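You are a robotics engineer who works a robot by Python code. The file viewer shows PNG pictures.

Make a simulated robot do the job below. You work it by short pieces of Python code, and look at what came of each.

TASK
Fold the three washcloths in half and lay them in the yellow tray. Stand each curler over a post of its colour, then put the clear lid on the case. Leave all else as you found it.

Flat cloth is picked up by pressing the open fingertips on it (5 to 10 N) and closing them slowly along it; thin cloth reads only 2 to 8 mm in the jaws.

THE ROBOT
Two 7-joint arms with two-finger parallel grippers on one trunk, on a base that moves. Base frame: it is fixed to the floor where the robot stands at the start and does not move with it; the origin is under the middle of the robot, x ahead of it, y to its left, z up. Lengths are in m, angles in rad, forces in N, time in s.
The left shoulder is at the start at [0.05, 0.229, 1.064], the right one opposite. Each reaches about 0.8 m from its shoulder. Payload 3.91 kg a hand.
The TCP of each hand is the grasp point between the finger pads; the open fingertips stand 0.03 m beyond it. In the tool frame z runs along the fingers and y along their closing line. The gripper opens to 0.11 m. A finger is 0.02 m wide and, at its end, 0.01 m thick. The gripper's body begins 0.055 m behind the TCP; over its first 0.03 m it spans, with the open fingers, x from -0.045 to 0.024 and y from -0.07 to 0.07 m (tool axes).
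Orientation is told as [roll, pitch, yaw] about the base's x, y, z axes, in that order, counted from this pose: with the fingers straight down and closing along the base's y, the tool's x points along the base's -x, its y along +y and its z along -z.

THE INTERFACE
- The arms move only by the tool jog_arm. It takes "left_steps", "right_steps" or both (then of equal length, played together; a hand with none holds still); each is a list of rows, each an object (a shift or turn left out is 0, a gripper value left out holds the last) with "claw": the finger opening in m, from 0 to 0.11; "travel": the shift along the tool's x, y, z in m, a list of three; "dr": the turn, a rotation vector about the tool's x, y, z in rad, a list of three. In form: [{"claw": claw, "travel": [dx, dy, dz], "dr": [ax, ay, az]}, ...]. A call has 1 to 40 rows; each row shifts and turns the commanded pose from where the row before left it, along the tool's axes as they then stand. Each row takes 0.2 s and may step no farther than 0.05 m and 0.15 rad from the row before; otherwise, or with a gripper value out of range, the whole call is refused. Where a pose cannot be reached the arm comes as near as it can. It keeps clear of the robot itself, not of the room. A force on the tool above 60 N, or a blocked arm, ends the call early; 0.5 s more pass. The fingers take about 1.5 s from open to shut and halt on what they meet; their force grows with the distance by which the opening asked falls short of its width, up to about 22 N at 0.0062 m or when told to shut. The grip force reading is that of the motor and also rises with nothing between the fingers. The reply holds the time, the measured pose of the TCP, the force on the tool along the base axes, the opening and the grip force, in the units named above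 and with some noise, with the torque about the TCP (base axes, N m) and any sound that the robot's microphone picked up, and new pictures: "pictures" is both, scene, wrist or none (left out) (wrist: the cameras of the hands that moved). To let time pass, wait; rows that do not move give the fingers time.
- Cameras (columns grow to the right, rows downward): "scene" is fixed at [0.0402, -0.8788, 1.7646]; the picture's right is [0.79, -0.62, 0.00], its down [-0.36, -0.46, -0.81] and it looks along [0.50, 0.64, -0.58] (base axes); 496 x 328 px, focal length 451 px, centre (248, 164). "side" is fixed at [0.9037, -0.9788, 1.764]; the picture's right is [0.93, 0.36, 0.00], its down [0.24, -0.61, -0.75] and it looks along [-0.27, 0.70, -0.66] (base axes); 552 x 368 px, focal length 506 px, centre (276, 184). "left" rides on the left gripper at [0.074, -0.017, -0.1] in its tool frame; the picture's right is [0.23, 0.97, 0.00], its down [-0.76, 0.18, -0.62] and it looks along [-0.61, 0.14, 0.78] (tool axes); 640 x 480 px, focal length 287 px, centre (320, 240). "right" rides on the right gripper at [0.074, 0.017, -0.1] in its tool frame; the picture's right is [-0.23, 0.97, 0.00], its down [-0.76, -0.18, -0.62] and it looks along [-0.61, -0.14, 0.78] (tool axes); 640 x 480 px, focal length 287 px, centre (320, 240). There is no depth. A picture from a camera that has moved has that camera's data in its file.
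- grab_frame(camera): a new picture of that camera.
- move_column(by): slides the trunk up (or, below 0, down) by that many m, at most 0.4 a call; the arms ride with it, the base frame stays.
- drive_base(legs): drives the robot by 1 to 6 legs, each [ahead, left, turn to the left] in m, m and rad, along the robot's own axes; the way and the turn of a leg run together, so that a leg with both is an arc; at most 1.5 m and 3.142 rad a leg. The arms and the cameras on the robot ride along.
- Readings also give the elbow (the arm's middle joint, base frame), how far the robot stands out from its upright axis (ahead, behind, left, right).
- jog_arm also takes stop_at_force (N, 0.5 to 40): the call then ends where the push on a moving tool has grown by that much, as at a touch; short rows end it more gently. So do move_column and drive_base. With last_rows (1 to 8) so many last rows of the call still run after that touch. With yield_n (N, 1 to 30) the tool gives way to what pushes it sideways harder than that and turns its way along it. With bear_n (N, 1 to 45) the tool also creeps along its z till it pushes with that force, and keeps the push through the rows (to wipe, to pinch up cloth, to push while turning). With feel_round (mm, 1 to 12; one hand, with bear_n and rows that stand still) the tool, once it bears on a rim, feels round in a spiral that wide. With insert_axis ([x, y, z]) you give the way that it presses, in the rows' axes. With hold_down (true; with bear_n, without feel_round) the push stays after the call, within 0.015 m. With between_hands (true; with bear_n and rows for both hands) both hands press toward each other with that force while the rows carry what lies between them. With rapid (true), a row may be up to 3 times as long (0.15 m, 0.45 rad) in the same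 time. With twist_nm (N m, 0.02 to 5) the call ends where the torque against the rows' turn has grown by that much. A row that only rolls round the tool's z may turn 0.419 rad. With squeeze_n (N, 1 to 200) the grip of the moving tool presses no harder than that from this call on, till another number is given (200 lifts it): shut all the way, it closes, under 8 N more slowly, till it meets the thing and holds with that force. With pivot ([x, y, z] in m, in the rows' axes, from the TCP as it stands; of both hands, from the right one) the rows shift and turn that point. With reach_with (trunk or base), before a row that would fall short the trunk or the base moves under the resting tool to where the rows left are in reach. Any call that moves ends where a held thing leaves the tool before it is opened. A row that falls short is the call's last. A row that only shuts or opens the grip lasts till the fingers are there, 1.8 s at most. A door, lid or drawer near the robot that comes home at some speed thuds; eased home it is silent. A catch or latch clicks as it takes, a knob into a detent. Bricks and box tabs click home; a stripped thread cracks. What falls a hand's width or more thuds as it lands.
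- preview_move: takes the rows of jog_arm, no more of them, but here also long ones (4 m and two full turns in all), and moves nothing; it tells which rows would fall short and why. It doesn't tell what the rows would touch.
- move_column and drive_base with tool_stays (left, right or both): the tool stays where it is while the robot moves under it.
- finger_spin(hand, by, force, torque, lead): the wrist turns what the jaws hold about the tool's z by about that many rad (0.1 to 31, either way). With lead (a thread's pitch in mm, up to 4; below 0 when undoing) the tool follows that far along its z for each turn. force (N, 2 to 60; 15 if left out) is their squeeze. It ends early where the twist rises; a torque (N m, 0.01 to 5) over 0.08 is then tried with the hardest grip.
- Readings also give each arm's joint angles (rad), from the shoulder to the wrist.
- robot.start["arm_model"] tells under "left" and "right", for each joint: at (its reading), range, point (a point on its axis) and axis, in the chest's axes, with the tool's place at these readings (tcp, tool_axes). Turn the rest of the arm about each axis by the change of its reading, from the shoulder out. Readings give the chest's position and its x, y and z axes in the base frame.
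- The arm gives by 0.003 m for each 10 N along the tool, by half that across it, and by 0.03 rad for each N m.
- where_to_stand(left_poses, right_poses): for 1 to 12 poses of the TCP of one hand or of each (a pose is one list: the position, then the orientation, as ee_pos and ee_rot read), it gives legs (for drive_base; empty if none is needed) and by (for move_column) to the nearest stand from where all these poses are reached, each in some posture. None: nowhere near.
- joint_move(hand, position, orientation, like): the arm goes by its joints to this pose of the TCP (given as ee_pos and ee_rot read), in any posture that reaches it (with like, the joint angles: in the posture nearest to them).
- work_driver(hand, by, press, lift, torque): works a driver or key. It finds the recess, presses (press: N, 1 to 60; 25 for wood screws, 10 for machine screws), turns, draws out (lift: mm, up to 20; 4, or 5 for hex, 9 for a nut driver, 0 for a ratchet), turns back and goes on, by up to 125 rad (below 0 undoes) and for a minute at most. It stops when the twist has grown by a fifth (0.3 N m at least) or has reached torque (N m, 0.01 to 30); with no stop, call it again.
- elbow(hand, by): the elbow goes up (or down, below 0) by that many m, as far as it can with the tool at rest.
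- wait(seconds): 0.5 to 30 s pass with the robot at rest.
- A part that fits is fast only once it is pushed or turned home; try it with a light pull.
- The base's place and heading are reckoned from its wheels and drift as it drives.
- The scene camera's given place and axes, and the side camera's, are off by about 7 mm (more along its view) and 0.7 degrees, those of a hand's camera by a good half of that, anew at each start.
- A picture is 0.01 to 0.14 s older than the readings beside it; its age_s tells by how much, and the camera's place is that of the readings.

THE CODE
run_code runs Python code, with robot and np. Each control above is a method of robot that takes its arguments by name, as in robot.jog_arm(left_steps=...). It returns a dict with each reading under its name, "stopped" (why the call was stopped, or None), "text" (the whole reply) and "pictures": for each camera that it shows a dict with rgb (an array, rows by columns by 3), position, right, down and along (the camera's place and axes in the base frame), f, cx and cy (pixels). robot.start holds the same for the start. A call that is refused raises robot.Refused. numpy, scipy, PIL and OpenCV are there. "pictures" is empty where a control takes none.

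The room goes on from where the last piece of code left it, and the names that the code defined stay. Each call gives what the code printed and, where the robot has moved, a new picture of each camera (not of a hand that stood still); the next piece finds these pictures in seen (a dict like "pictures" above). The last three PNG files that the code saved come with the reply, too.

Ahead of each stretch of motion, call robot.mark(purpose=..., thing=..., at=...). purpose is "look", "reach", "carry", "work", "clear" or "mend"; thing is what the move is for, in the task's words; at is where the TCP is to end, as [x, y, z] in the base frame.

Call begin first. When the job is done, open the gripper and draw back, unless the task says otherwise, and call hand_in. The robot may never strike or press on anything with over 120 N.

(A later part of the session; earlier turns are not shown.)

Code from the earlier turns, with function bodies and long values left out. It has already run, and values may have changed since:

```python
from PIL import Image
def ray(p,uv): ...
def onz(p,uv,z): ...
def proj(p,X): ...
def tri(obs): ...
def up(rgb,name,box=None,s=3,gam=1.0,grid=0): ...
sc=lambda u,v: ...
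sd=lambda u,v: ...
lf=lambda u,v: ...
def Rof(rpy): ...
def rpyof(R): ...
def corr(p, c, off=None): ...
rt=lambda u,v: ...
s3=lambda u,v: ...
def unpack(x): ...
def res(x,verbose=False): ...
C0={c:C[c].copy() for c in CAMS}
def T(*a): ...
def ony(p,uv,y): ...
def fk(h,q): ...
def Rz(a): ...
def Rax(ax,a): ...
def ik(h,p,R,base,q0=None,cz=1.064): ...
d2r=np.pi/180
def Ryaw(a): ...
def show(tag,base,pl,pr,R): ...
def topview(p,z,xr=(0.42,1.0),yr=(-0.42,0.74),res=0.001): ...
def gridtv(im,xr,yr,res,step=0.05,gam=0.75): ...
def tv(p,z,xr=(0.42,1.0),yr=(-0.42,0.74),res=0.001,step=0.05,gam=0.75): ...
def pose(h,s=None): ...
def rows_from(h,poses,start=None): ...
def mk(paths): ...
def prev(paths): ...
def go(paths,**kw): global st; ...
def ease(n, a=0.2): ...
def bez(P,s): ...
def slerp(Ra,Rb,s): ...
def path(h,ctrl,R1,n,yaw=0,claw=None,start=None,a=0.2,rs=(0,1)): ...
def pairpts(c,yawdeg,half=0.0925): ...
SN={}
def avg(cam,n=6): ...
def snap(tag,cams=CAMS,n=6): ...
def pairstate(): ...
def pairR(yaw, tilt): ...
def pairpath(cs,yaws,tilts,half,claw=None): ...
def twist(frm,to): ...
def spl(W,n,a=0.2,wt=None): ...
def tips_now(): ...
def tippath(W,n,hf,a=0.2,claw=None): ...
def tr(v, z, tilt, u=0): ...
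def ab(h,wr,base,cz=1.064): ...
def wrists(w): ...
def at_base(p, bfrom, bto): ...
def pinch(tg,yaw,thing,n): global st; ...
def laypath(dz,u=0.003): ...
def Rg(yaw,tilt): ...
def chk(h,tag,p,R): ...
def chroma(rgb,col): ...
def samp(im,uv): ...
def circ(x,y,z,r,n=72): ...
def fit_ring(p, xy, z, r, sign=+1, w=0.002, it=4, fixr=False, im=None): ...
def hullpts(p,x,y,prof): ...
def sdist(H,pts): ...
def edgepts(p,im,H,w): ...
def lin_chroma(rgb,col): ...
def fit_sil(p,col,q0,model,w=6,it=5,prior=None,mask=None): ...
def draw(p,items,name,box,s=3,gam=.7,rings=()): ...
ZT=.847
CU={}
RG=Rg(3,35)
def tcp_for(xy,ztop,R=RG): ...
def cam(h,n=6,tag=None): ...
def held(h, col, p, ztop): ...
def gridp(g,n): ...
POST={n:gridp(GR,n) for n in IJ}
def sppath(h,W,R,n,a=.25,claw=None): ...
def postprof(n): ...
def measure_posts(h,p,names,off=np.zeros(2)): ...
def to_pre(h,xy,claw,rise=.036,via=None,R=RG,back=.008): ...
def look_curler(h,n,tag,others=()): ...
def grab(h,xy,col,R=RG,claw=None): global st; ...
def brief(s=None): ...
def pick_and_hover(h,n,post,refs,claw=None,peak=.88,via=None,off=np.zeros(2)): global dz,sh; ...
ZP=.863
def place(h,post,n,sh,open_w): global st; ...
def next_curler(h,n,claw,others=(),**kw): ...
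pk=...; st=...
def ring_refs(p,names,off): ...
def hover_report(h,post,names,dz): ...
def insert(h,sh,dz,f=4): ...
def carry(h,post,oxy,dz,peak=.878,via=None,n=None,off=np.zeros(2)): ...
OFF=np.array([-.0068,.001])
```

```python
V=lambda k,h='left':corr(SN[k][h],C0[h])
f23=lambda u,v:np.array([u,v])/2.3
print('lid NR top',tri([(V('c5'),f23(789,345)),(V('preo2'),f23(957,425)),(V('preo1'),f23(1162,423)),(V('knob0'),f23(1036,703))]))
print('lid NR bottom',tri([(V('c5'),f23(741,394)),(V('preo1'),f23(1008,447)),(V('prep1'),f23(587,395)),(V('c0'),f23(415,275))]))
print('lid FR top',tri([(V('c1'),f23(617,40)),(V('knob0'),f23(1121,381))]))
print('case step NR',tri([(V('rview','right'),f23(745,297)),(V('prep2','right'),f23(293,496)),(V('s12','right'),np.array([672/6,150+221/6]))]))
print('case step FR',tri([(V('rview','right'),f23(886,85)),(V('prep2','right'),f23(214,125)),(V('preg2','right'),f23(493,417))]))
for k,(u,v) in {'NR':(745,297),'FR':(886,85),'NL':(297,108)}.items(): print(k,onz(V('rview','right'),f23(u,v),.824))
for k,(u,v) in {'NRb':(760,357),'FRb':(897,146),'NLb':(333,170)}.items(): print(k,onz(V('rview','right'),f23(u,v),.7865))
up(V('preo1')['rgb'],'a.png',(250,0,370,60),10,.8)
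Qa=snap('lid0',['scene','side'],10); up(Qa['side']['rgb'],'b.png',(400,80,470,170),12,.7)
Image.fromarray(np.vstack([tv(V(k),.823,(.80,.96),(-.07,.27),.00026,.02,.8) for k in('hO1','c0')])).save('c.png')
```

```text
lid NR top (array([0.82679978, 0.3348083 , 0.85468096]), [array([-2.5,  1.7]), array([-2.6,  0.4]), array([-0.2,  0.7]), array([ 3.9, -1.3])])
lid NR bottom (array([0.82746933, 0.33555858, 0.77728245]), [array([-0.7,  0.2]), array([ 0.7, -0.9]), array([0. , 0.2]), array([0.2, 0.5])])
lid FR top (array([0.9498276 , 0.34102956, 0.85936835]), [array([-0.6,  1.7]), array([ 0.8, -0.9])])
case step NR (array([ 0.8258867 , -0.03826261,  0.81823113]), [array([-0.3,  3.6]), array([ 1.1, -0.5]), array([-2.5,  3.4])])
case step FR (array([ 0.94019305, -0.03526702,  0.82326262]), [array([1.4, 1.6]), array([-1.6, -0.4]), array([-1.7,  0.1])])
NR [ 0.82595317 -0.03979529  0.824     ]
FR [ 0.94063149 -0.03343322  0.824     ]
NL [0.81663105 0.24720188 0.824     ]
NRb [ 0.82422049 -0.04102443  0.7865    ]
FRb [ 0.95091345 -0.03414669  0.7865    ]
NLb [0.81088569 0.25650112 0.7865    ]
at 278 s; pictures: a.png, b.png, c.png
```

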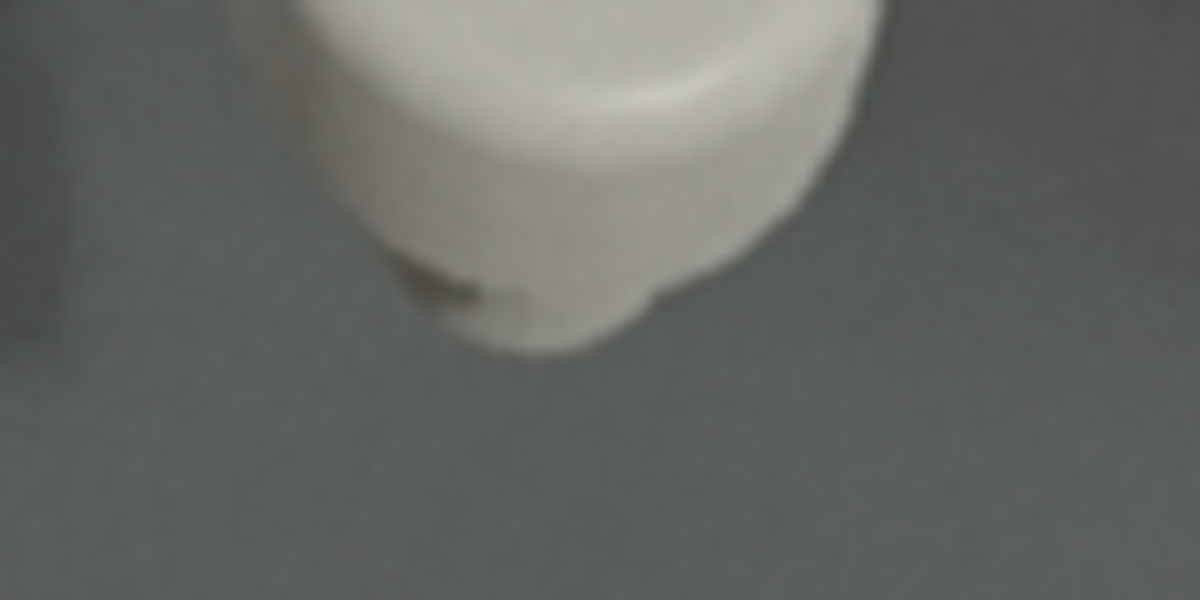

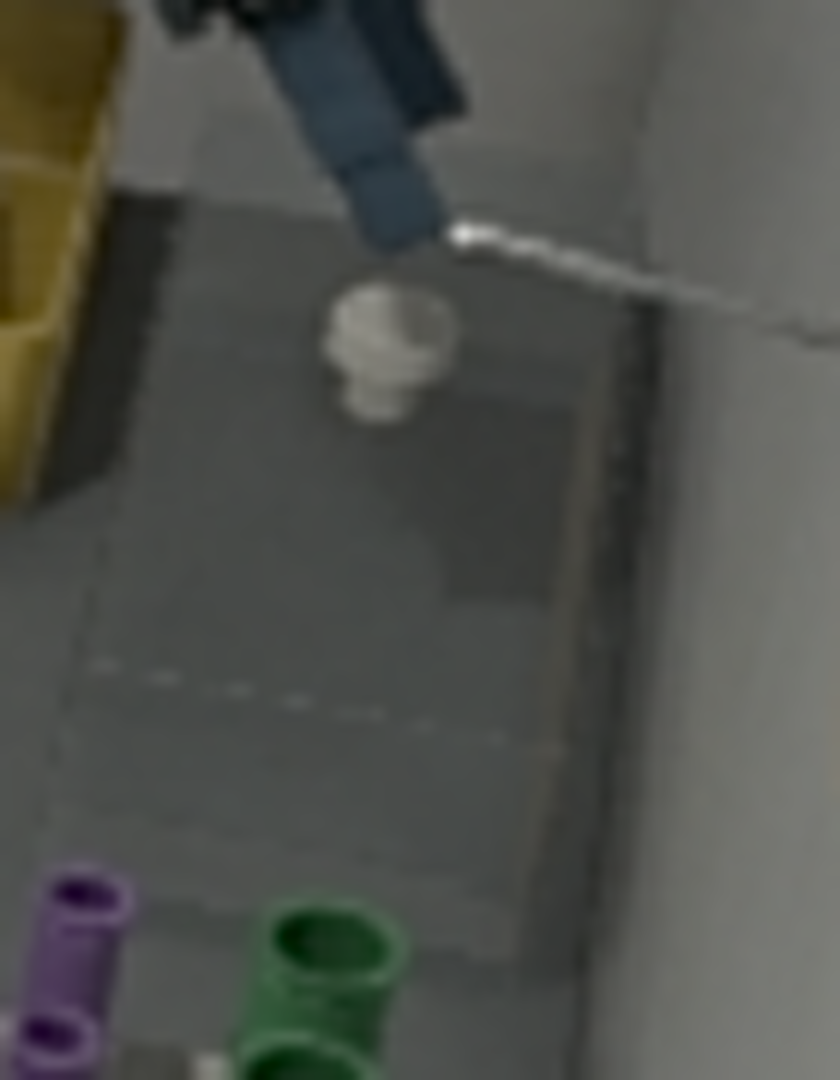

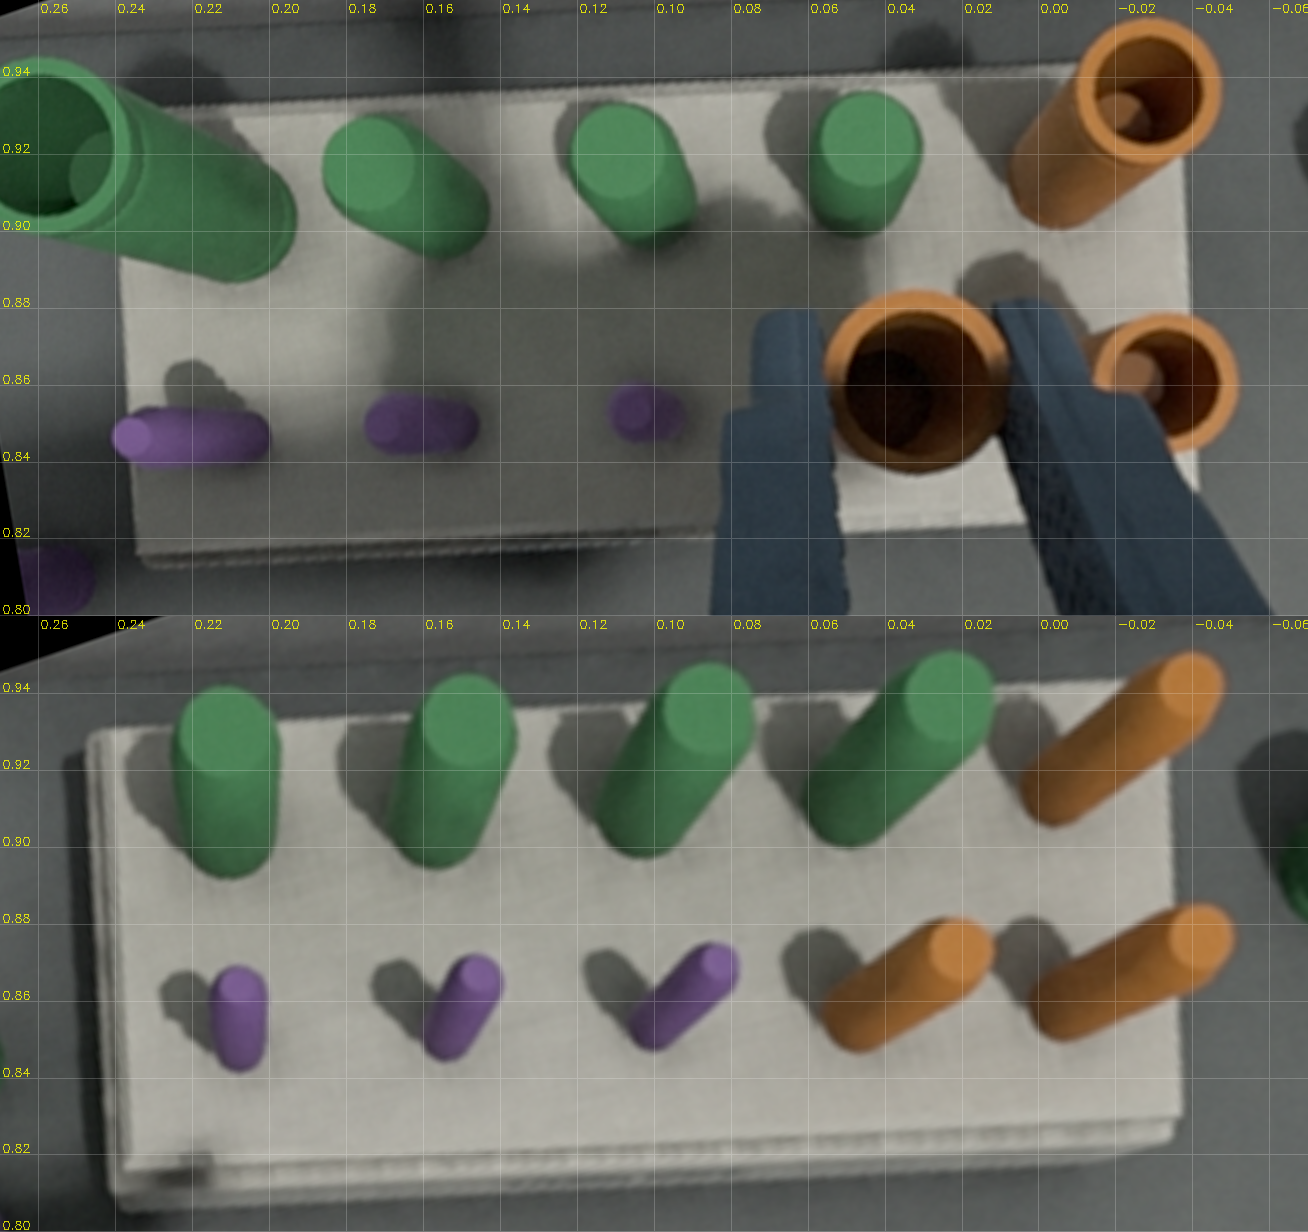

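```python
def onx(p,uv,x):
    o,d=ray(p,np.array(uv,float)); return o+d*(x-o[0])/d[0]
p=V('preo1')
print('side top',onx(p,(310,16),.864),'side bottom',onx(p,(307,31),.864),'stem foot',onx(p,(304,35.5),.8715),'top flat edge',onx(p,(312,10),.868))
print('stem foot',tri([(V('preo1'),np.array([304.5,26.])),(V('preo2'),f23(428,30))]))
c,r,e_,k=fit_ring(pk,np.array([.880,.4823]),.884,.016,sign=-1,w=.003); print('knob',c,r,e_,k); KN=c
for nm,cm,uv in(('side',Qa['side'],(400+392/12,80+318/12)),): print(tri([(cm,np.array(uv)),(pk,proj(pk,[*c,.889]))]))
print(st['left_contact_force'],st['left_torque'],pose('left'))
```

```text
side top [0.864      0.47693528 0.88776068] side bottom [0.864      0.47733223 0.87701032] stem foot [0.8715     0.47926158 0.860507  ] top flat edge [0.868      0.47676403 0.88600663]
stem foot (array([0.87877583, 0.48045135, 0.85807966]), [array([ 0.1, -1.7]), array([0.2, 1.8])])
knob [0.87943863 0.48215677] 0.016301821454646443 0.1140268377527575 60
(array([0.87582447, 0.48192729, 0.88909066]), [array([1.2, 0.1]), array([-0.9,  5.2])])
[0.0, -0.1, -0.1] [0.04, 0.01, 0.03] (array([0.861 , 0.4817, 0.9562]), array([[ 0.8167514 ,  0.053567  ,  0.57449781],
       [ 0.04381383, -0.99856426,  0.03081837],
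       [ 0.57532382,  0.        , -0.81792573]]))
at 278 s; pictures: none, as the robot has not moved
```

```python
ACT=['left']
e=np.array([KN[0],KN[1],.8835])-.014*RG[:,2]
robot.mark(purpose='reach',thing='clear lid',at=[float(v) for v in e])
pa={'left':path('left',[e+[0,0,.025],e],RG,7,a=.35)}
if prev(pa):
    go(pa)
    pq=cam('left',6,tag='knob1'); c,r,e_,k=fit_ring(pq,KN,.884,.0163,sign=-1,w=.003); t,R=pose('left'); print(c,r,e_,k,'offset from pad centre',c-(t+.014*R[:,2])[:2])
    if np.linalg.norm(c-(t+.014*R[:,2])[:2])<.003 and st['stopped'] is None:
        st=robot.jog_arm(left_steps=[{'claw':0.0}],squeeze_n=200); brief(); print(st['left_torque'])
    pq=cam('left',12,tag='knob2'); draw(pq,[],'a.png',(0,0,640,340),2.3,.7)
    Image.fromarray(tv(pq,.859,(.79,.97),(.30,.68),.00026,.02,.9)).save('b.png')
```

```text
left_steps 7 max step 0.0131 0.0
every row is in reach
t 279.6 stopped None chest [0.3011, 0.0851, 1.0622]
  left [0.8717, 0.4819, 0.8948] [-0.1, 35.1, -176.9] F [0.4, -0.1, -0.2] w 0.0505 gf 0.0 q [1.857, 1.1, -1.993, 1.627, -1.824, 0.887, 0.674] el [0.4881, 0.588, 1.0991]
[0.88067892 0.48025147] 0.014803806539893972 0.13967286618306146 48 offset from pad centre [ 0.00093746 -0.00210795]
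t 280.3 stopped None chest [0.3011, 0.0851, 1.0622]
  left [0.8716, 0.4818, 0.8949] [-0.1, 35.2, -176.9] F [0.6, -0.5, 0.0] w 0.031 gf 22.2 q [1.857, 1.1, -1.991, 1.627, -1.824, 0.887, 0.674] el [0.4881, 0.588, 1.0991]
[0.03, 0.06, 0.04]
at 280 s; pictures: scene, left, side, a.png, b.png
```

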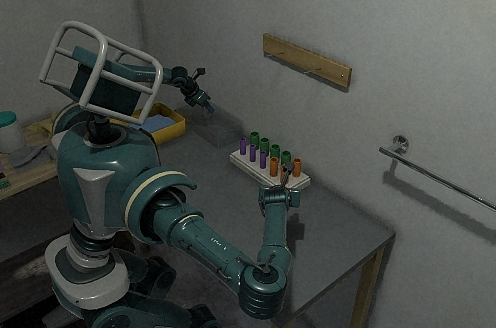

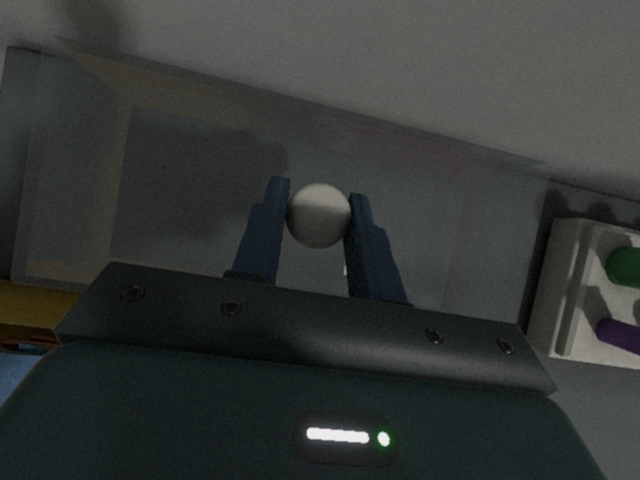

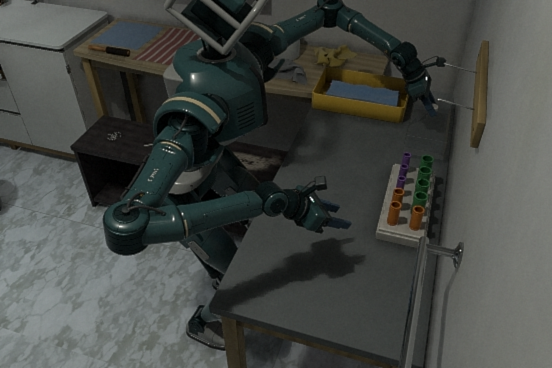

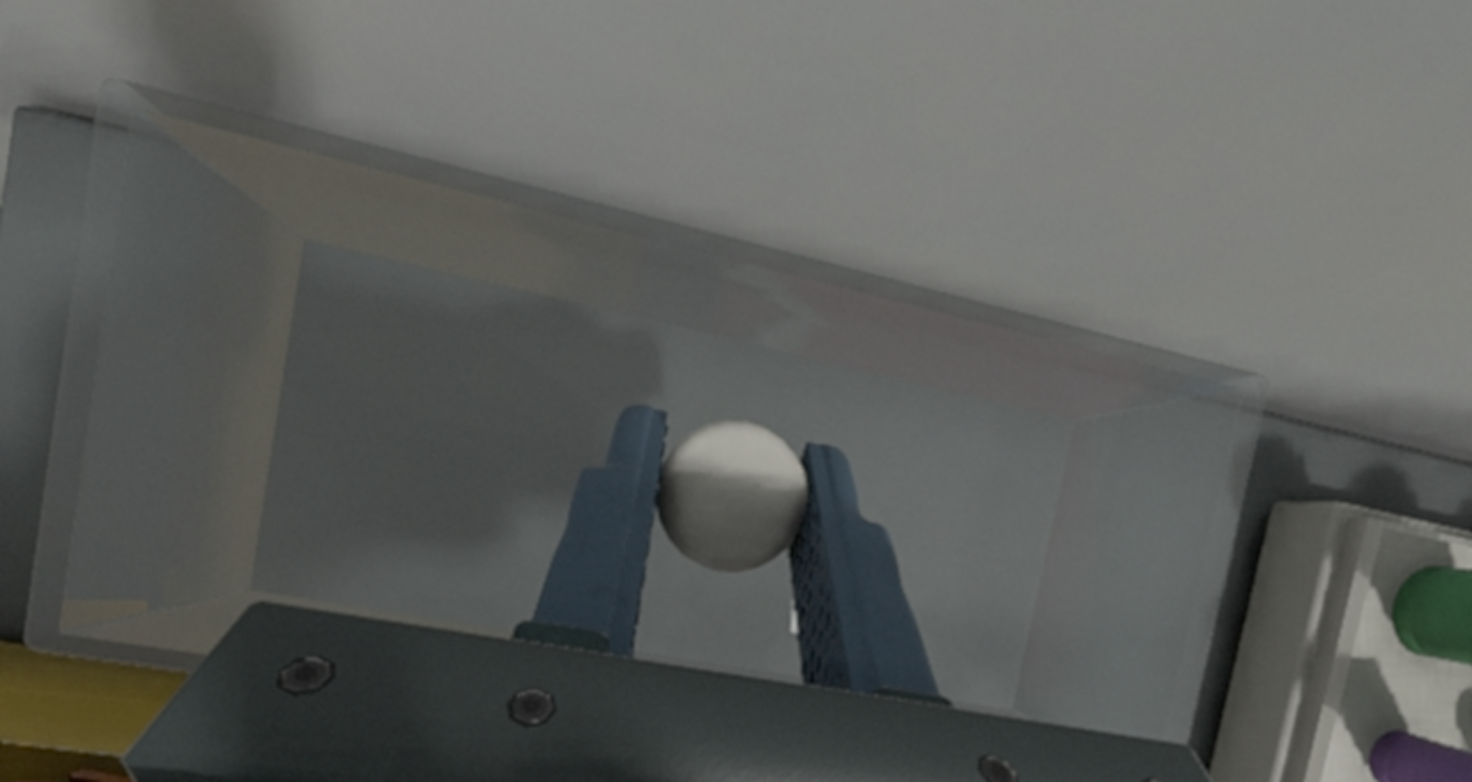

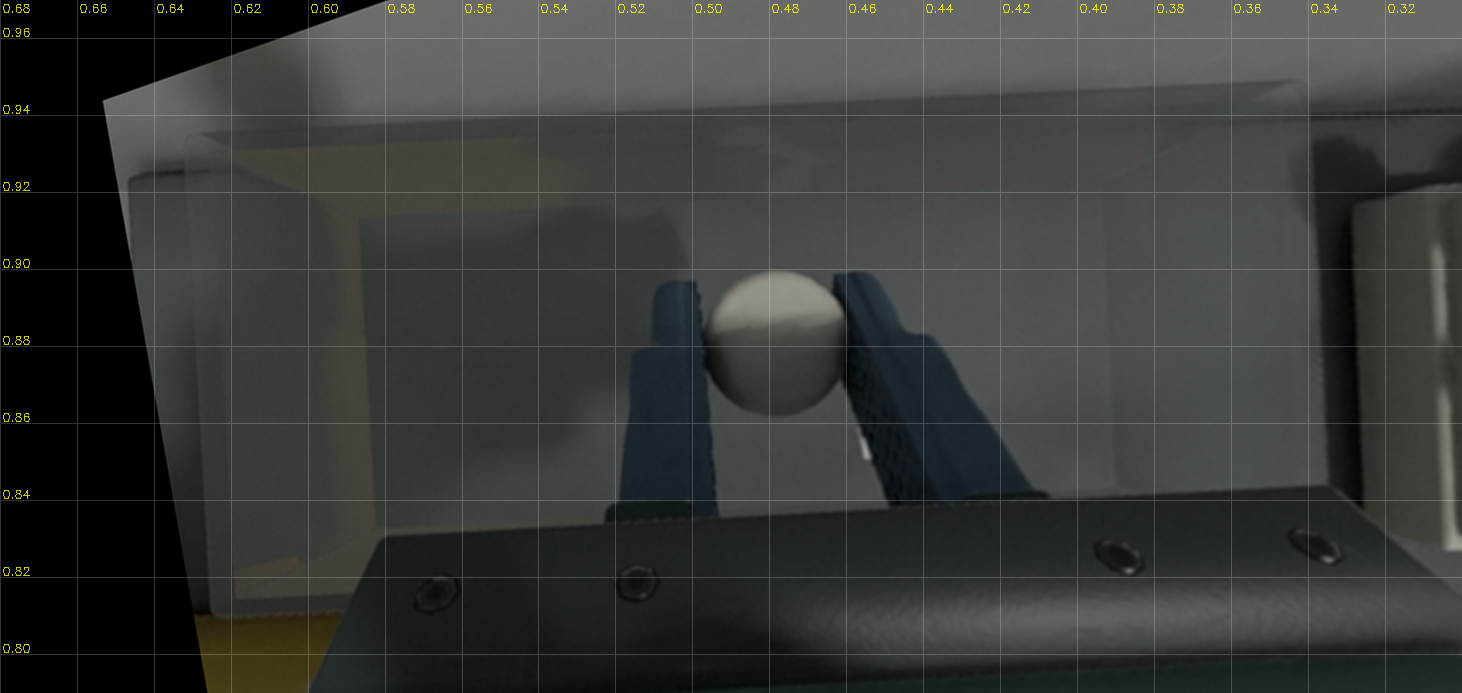

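```python
tL,RL=pose('left'); LO=np.array([.8795,.4827])-tL[:2]; LDZ=tL[2]-.7865
RLid=Rz(-.2*d2r)@RL; CC=np.array([.8804,.1002])
e=np.array([*(CC-LO),.899+LDZ]); print(e)
robot.mark(purpose='carry',thing='clear lid',at=[float(e[0]),float(e[1]),float(.815+LDZ)])
pa=sppath('left',[tL+[-.001,0,.02],tL+[-.006,-.008,.07],tL+[-.008,-.05,.114],np.array([e[0]-.004,.25,e[2]+.002]),e],RLid,30,a=.25)
if prev(pa):
    p1={'left':pa['left'][:11]}
    print([np.round(p[0],3).tolist() for p in pa['left'][:14]])
    go(pa); print(st['left_torque'])
    pq=cam('left',12,tag='lidh'); draw(pq,[],'a.png',(0,0,640,340),2.3,.7)
    dzl=pose('left')[0][2]-tL[2]
    Image.fromarray(np.vstack([tv(pq,.859+dzl,(.79,.97),(-.08,.30),.00026,.02,.9),tv(pq,.823,(.79,.97),(-.08,.30),.00026,.02,.9)])).save('b.png')
```

```text
[0.8725 0.0993 1.0074]
left_steps 30 max step 0.0217 0.0
every row is in reach
[[0.871, 0.482, 0.898], [0.871, 0.482, 0.905], [0.871, 0.482, 0.913], [0.87, 0.481, 0.925], [0.868, 0.48, 0.939], [0.866, 0.476, 0.955], [0.865, 0.471, 0.972], [0.864, 0.459, 0.99], [0.864, 0.444, 1.005], [0.864, 0.428, 1.009], [0.864, 0.412, 1.009], [0.864, 0.394, 1.009], [0.865, 0.375, 1.009], [0.865, 0.356, 1.009]]
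t 286.7 stopped None chest [0.3012, 0.0852, 1.0623]
  left [0.872, 0.0994, 1.0072] [0.0, 35.1, -177.2] F [0.4, 0.0, -1.5] w 0.031 gf 21.7 q [1.995, 0.178, -1.82, 1.442, -1.728, 1.279, 1.325] el [0.6259, 0.3611, 1.185]
[0.01, 0.09, 0.02]
at 287 s; pictures: scene, left, side, a.png, b.png
```

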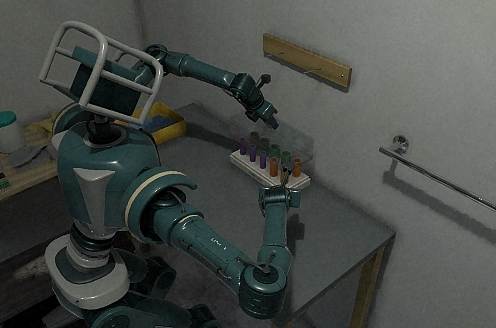

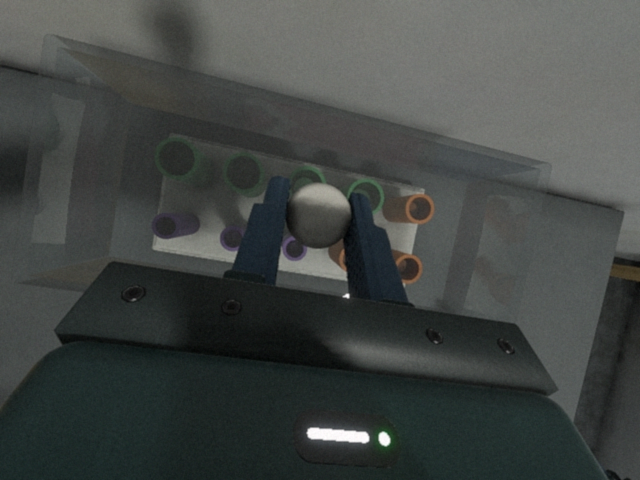

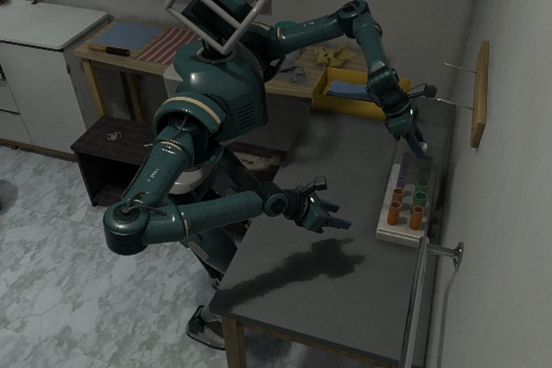

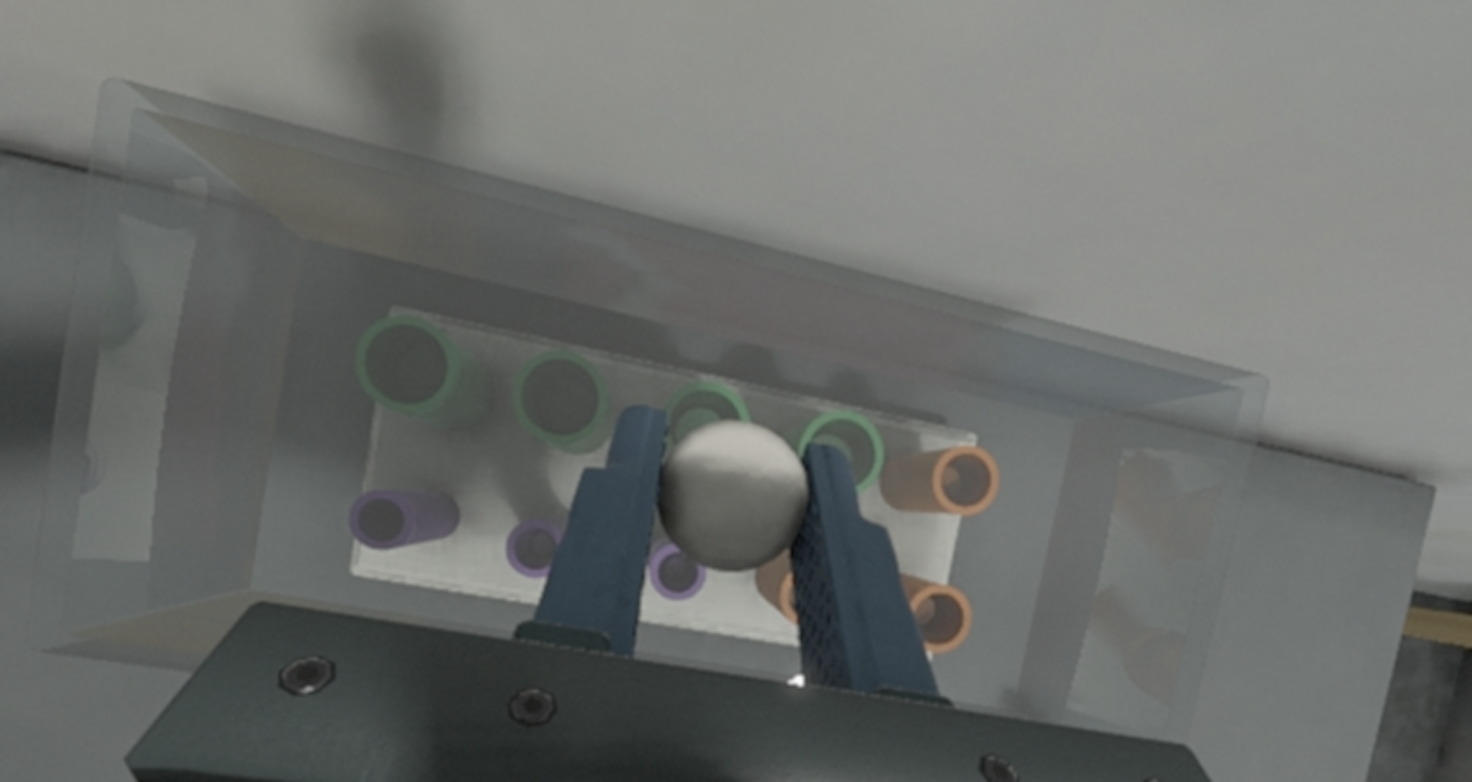

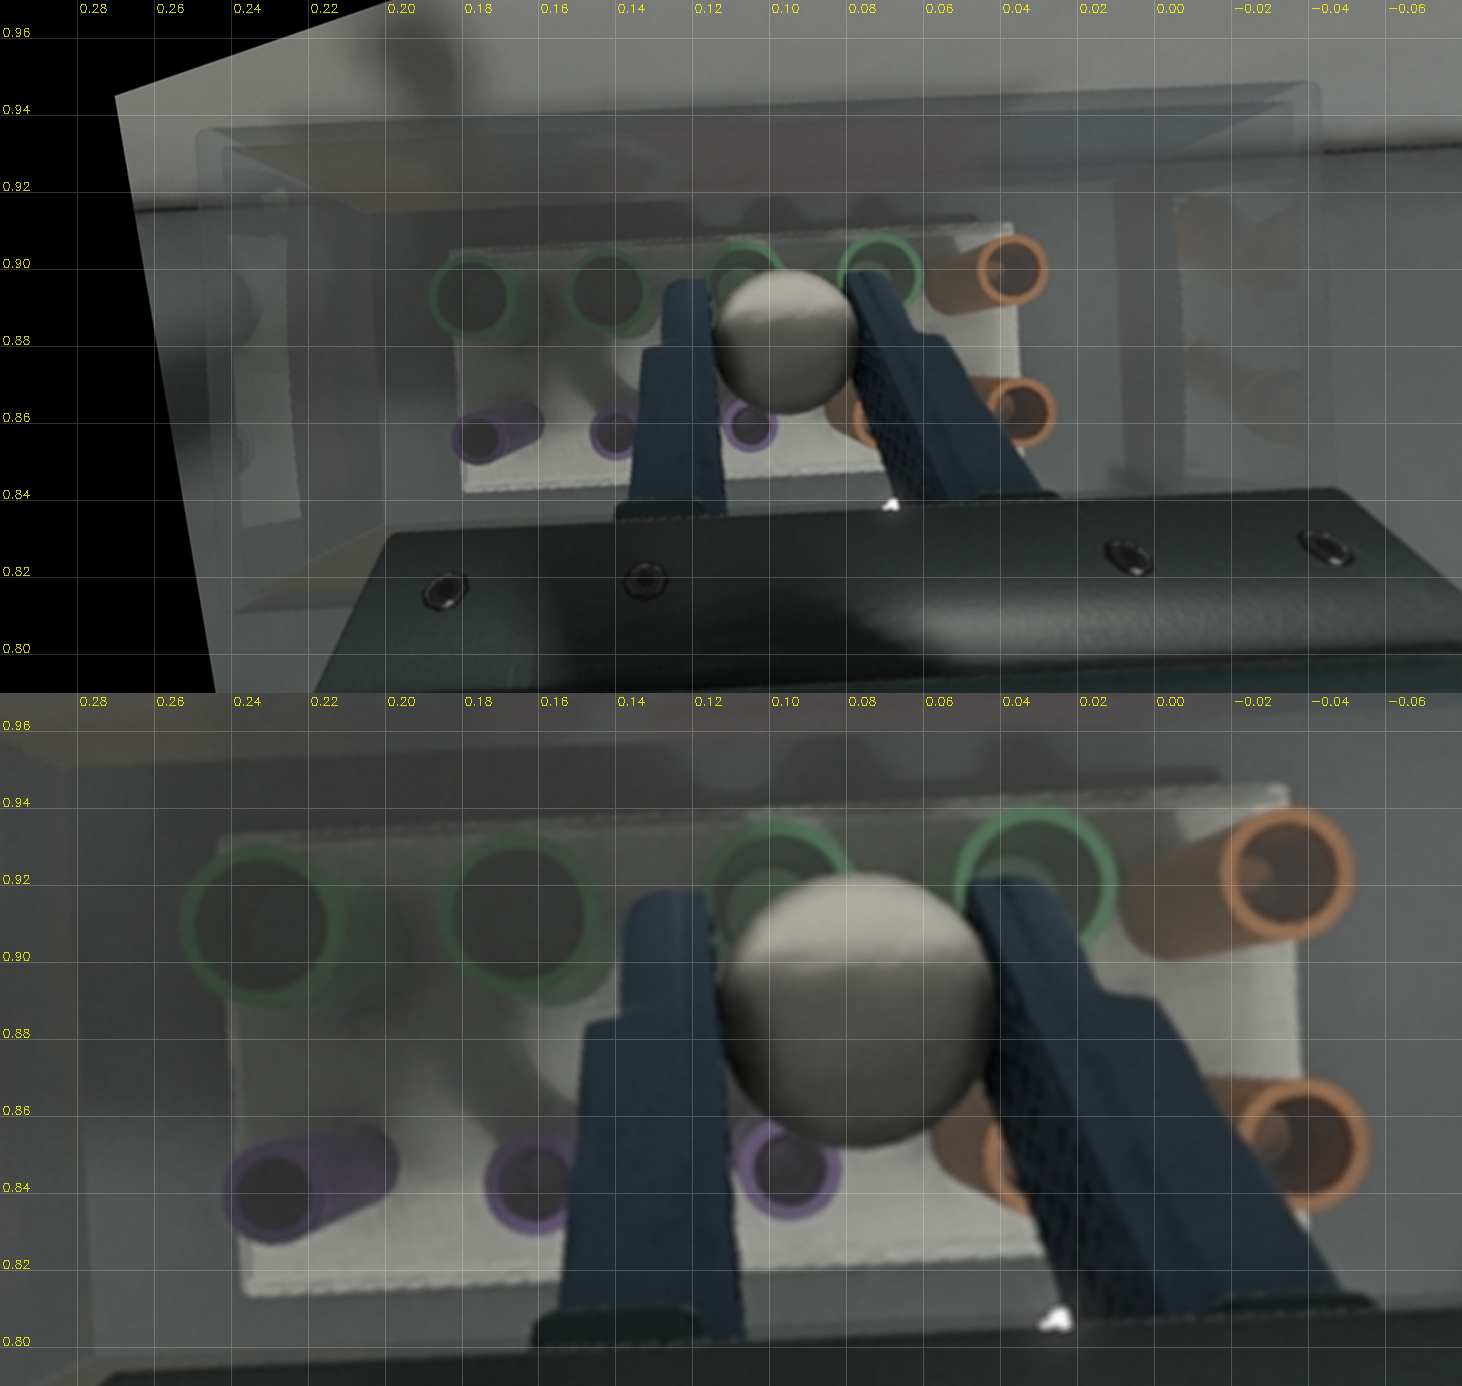

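```python
RLid=Rz(.02*d2r)@RL; CC=np.array([.8799,.1008])
e=np.array([*(CC-LO),.833+LDZ])
pa={'left':path('left',[e+[0,0,.04],e],RLid,9,a=.3)}
if prev(pa):
    go(pa); print(st['left_torque'])
    pq=cam('left',12,tag='lidl'); pr=cam('right',10,tag='lidl_r')
    dzl=pose('left')[0][2]-tL[2]
    Image.fromarray(np.vstack([tv(pq,.859+dzl,(.79,.97),(-.08,.30),.00026,.02,.9),tv(pq,.7865+dzl,(.79,.97),(-.08,.30),.00026,.02,.9)])).save('b.png')
    draw(pr,[],'a.png',(100,0,420,170),4.6,.9)
    draw(pq,[],'c.png',(0,0,640,340),2.3,.8)
```

```text
left_steps 9 max step 0.0106 0.001
every row is in reach
t 288.8 stopped None chest [0.301, 0.0852, 1.0611]
  left [0.872, 0.1001, 0.9412] [-0.1, 35.1, -176.8] F [0.2, -0.1, -2.0] w 0.031 gf 22.4 q [1.916, 0.169, -1.911, 1.491, -1.826, 1.192, 1.436] el [0.635, 0.3591, 1.1591]
[0.03, 0.03, 0.03]
at 289 s; pictures: scene, left, side, b.png, a.png, c.png
```

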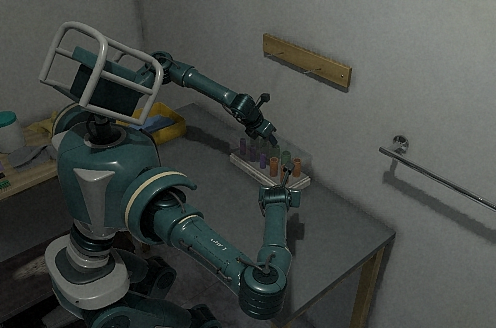

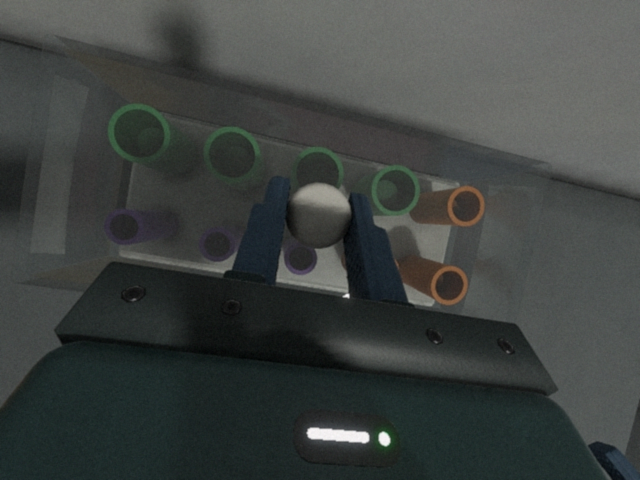

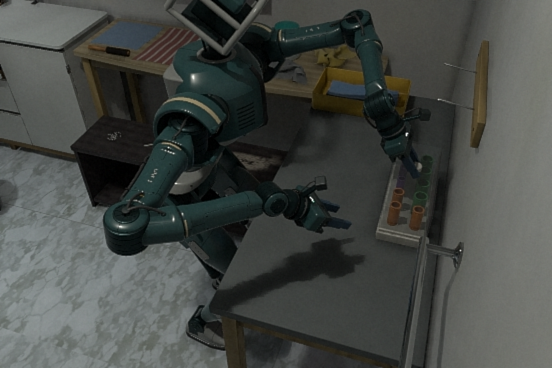

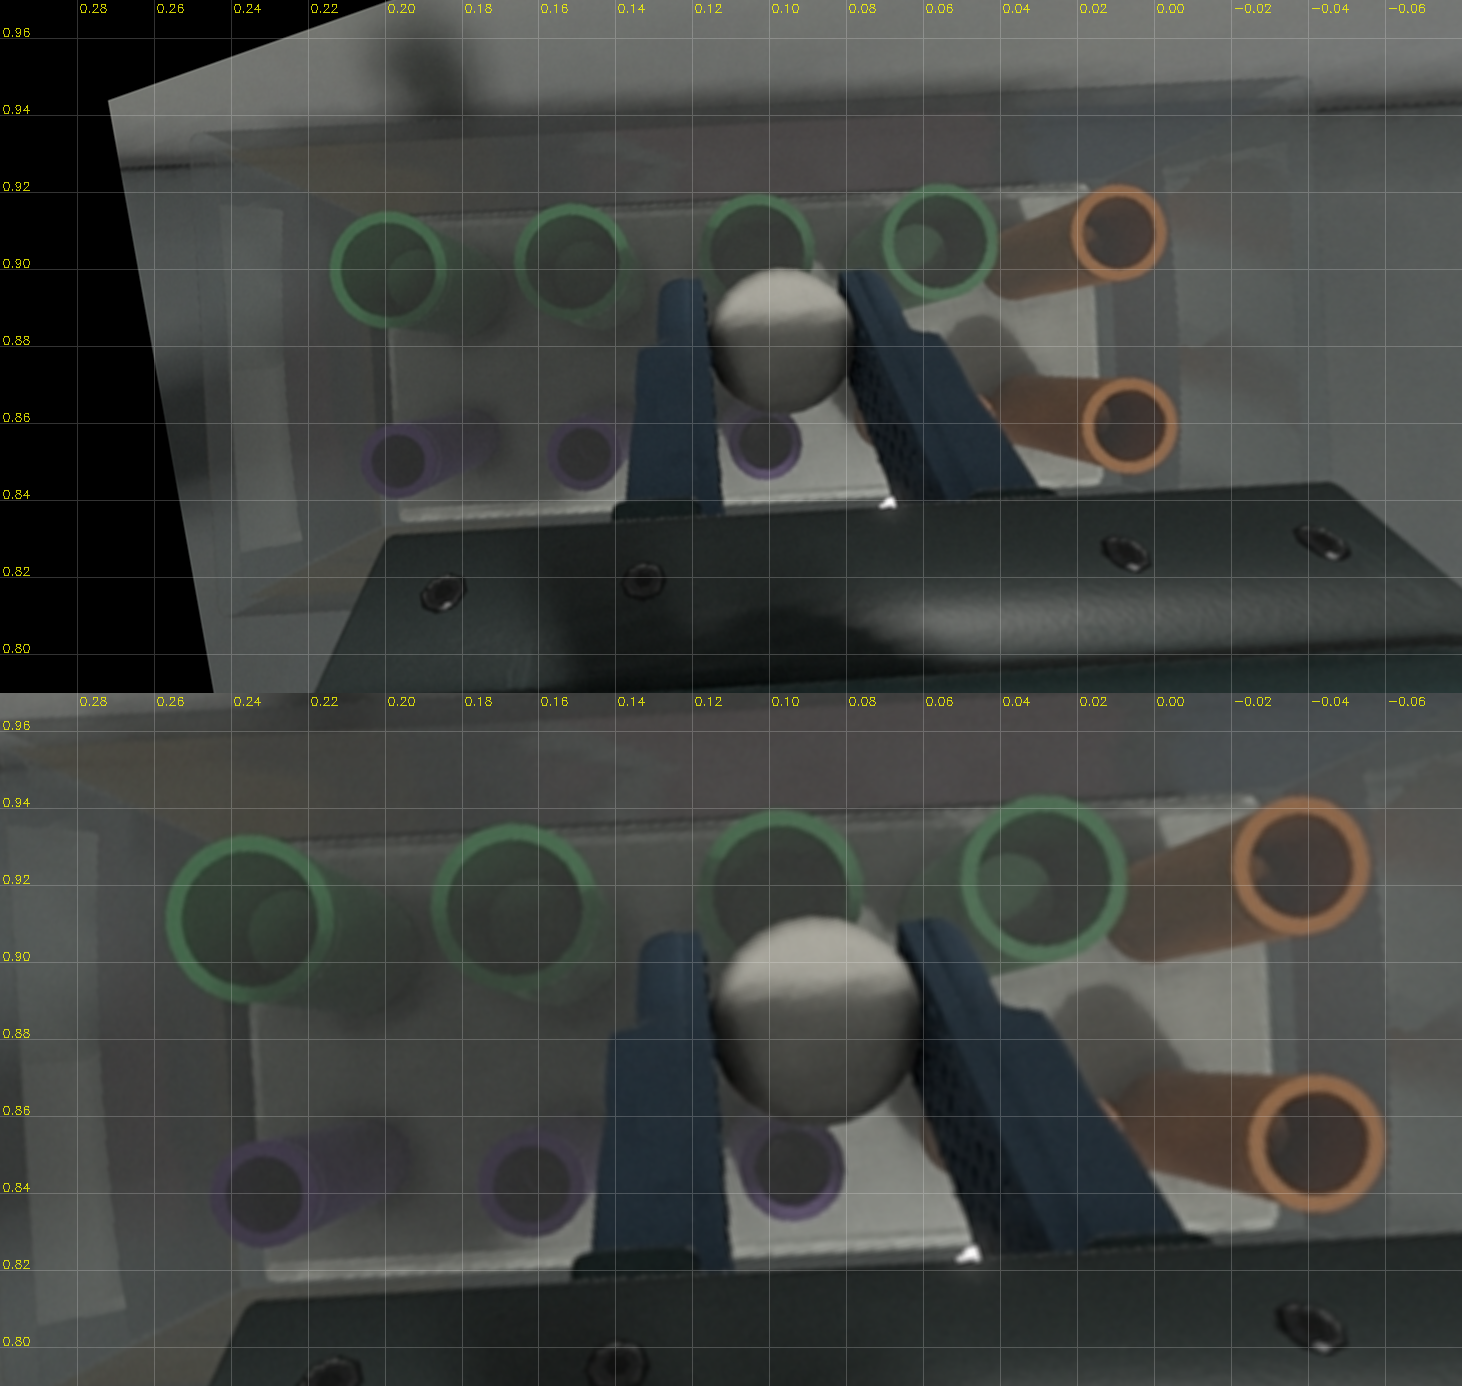

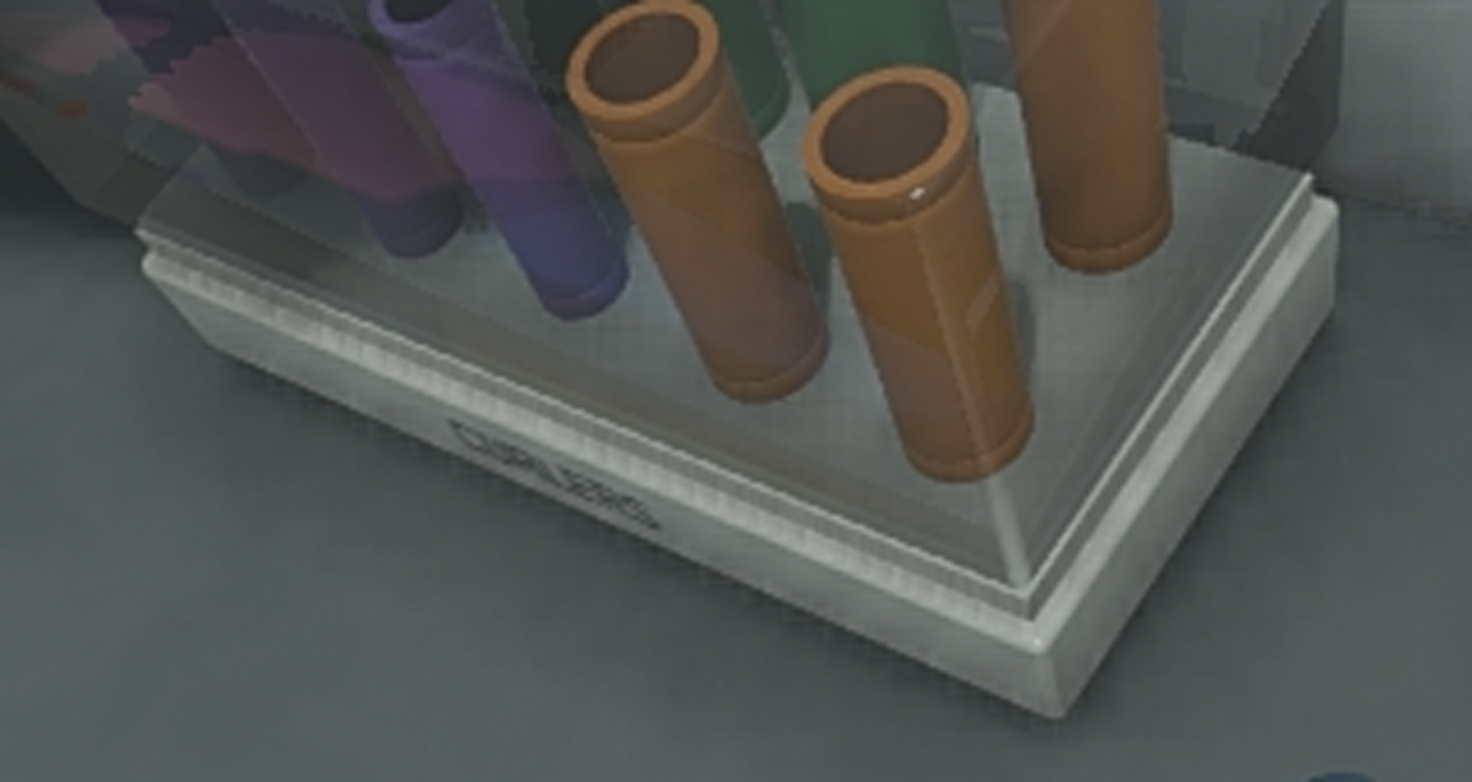

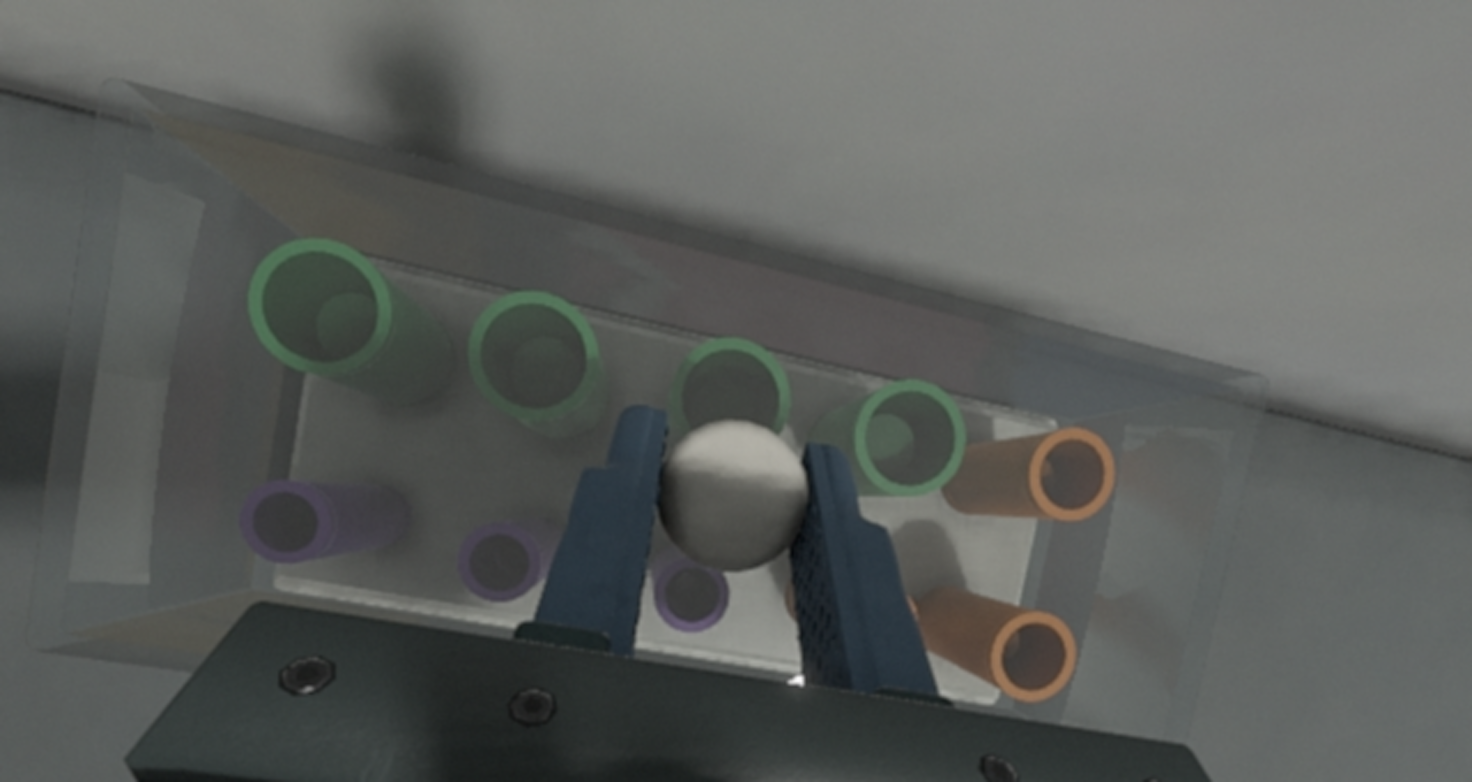

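```python
t,R=pose('left'); e=np.array([t[0]+.0004,t[1]-.0008,.808+LDZ])
W=[np.array([e[0],e[1],t[2]-.003])]; n=7; W+=[W[0]+(e-W[0])*(i+1)/n for i in range(n)]
go({'left':[(w,R,None) for w in W]},stop_at_force=6)
print('lid bottom',pose('left')[0][2]-LDZ,st['left_torque'])
pq=cam('left',10,tag='lids'); pr=cam('right',10,tag='lids_r')
draw(pr,[],'a.png',(100,0,420,170),4.6,.9); draw(pq,[],'c.png',(0,0,640,340),2.3,.8)
```

```text
t 290.9 stopped stopped in row 8 (left hand): the force on the tool changed by as much as was asked; the commanded pose now lies on the row's line, as far along as the tool got chest [0.3008, 0.0852, 1.061]
  left [0.8723, 0.0993, 0.9259] [0.0, 35.5, -176.7] F [-0.2, 0.0, -0.1] w 0.031 gf 22.3 q [1.888, 0.166, -1.925, 1.496, -1.864, 1.175, 1.466] el [0.638, 0.358, 1.151]
lid bottom 0.8174999999999999 [0.0, -0.03, 0.0]
at 291 s; pictures: scene, left, side, a.png, c.png
```

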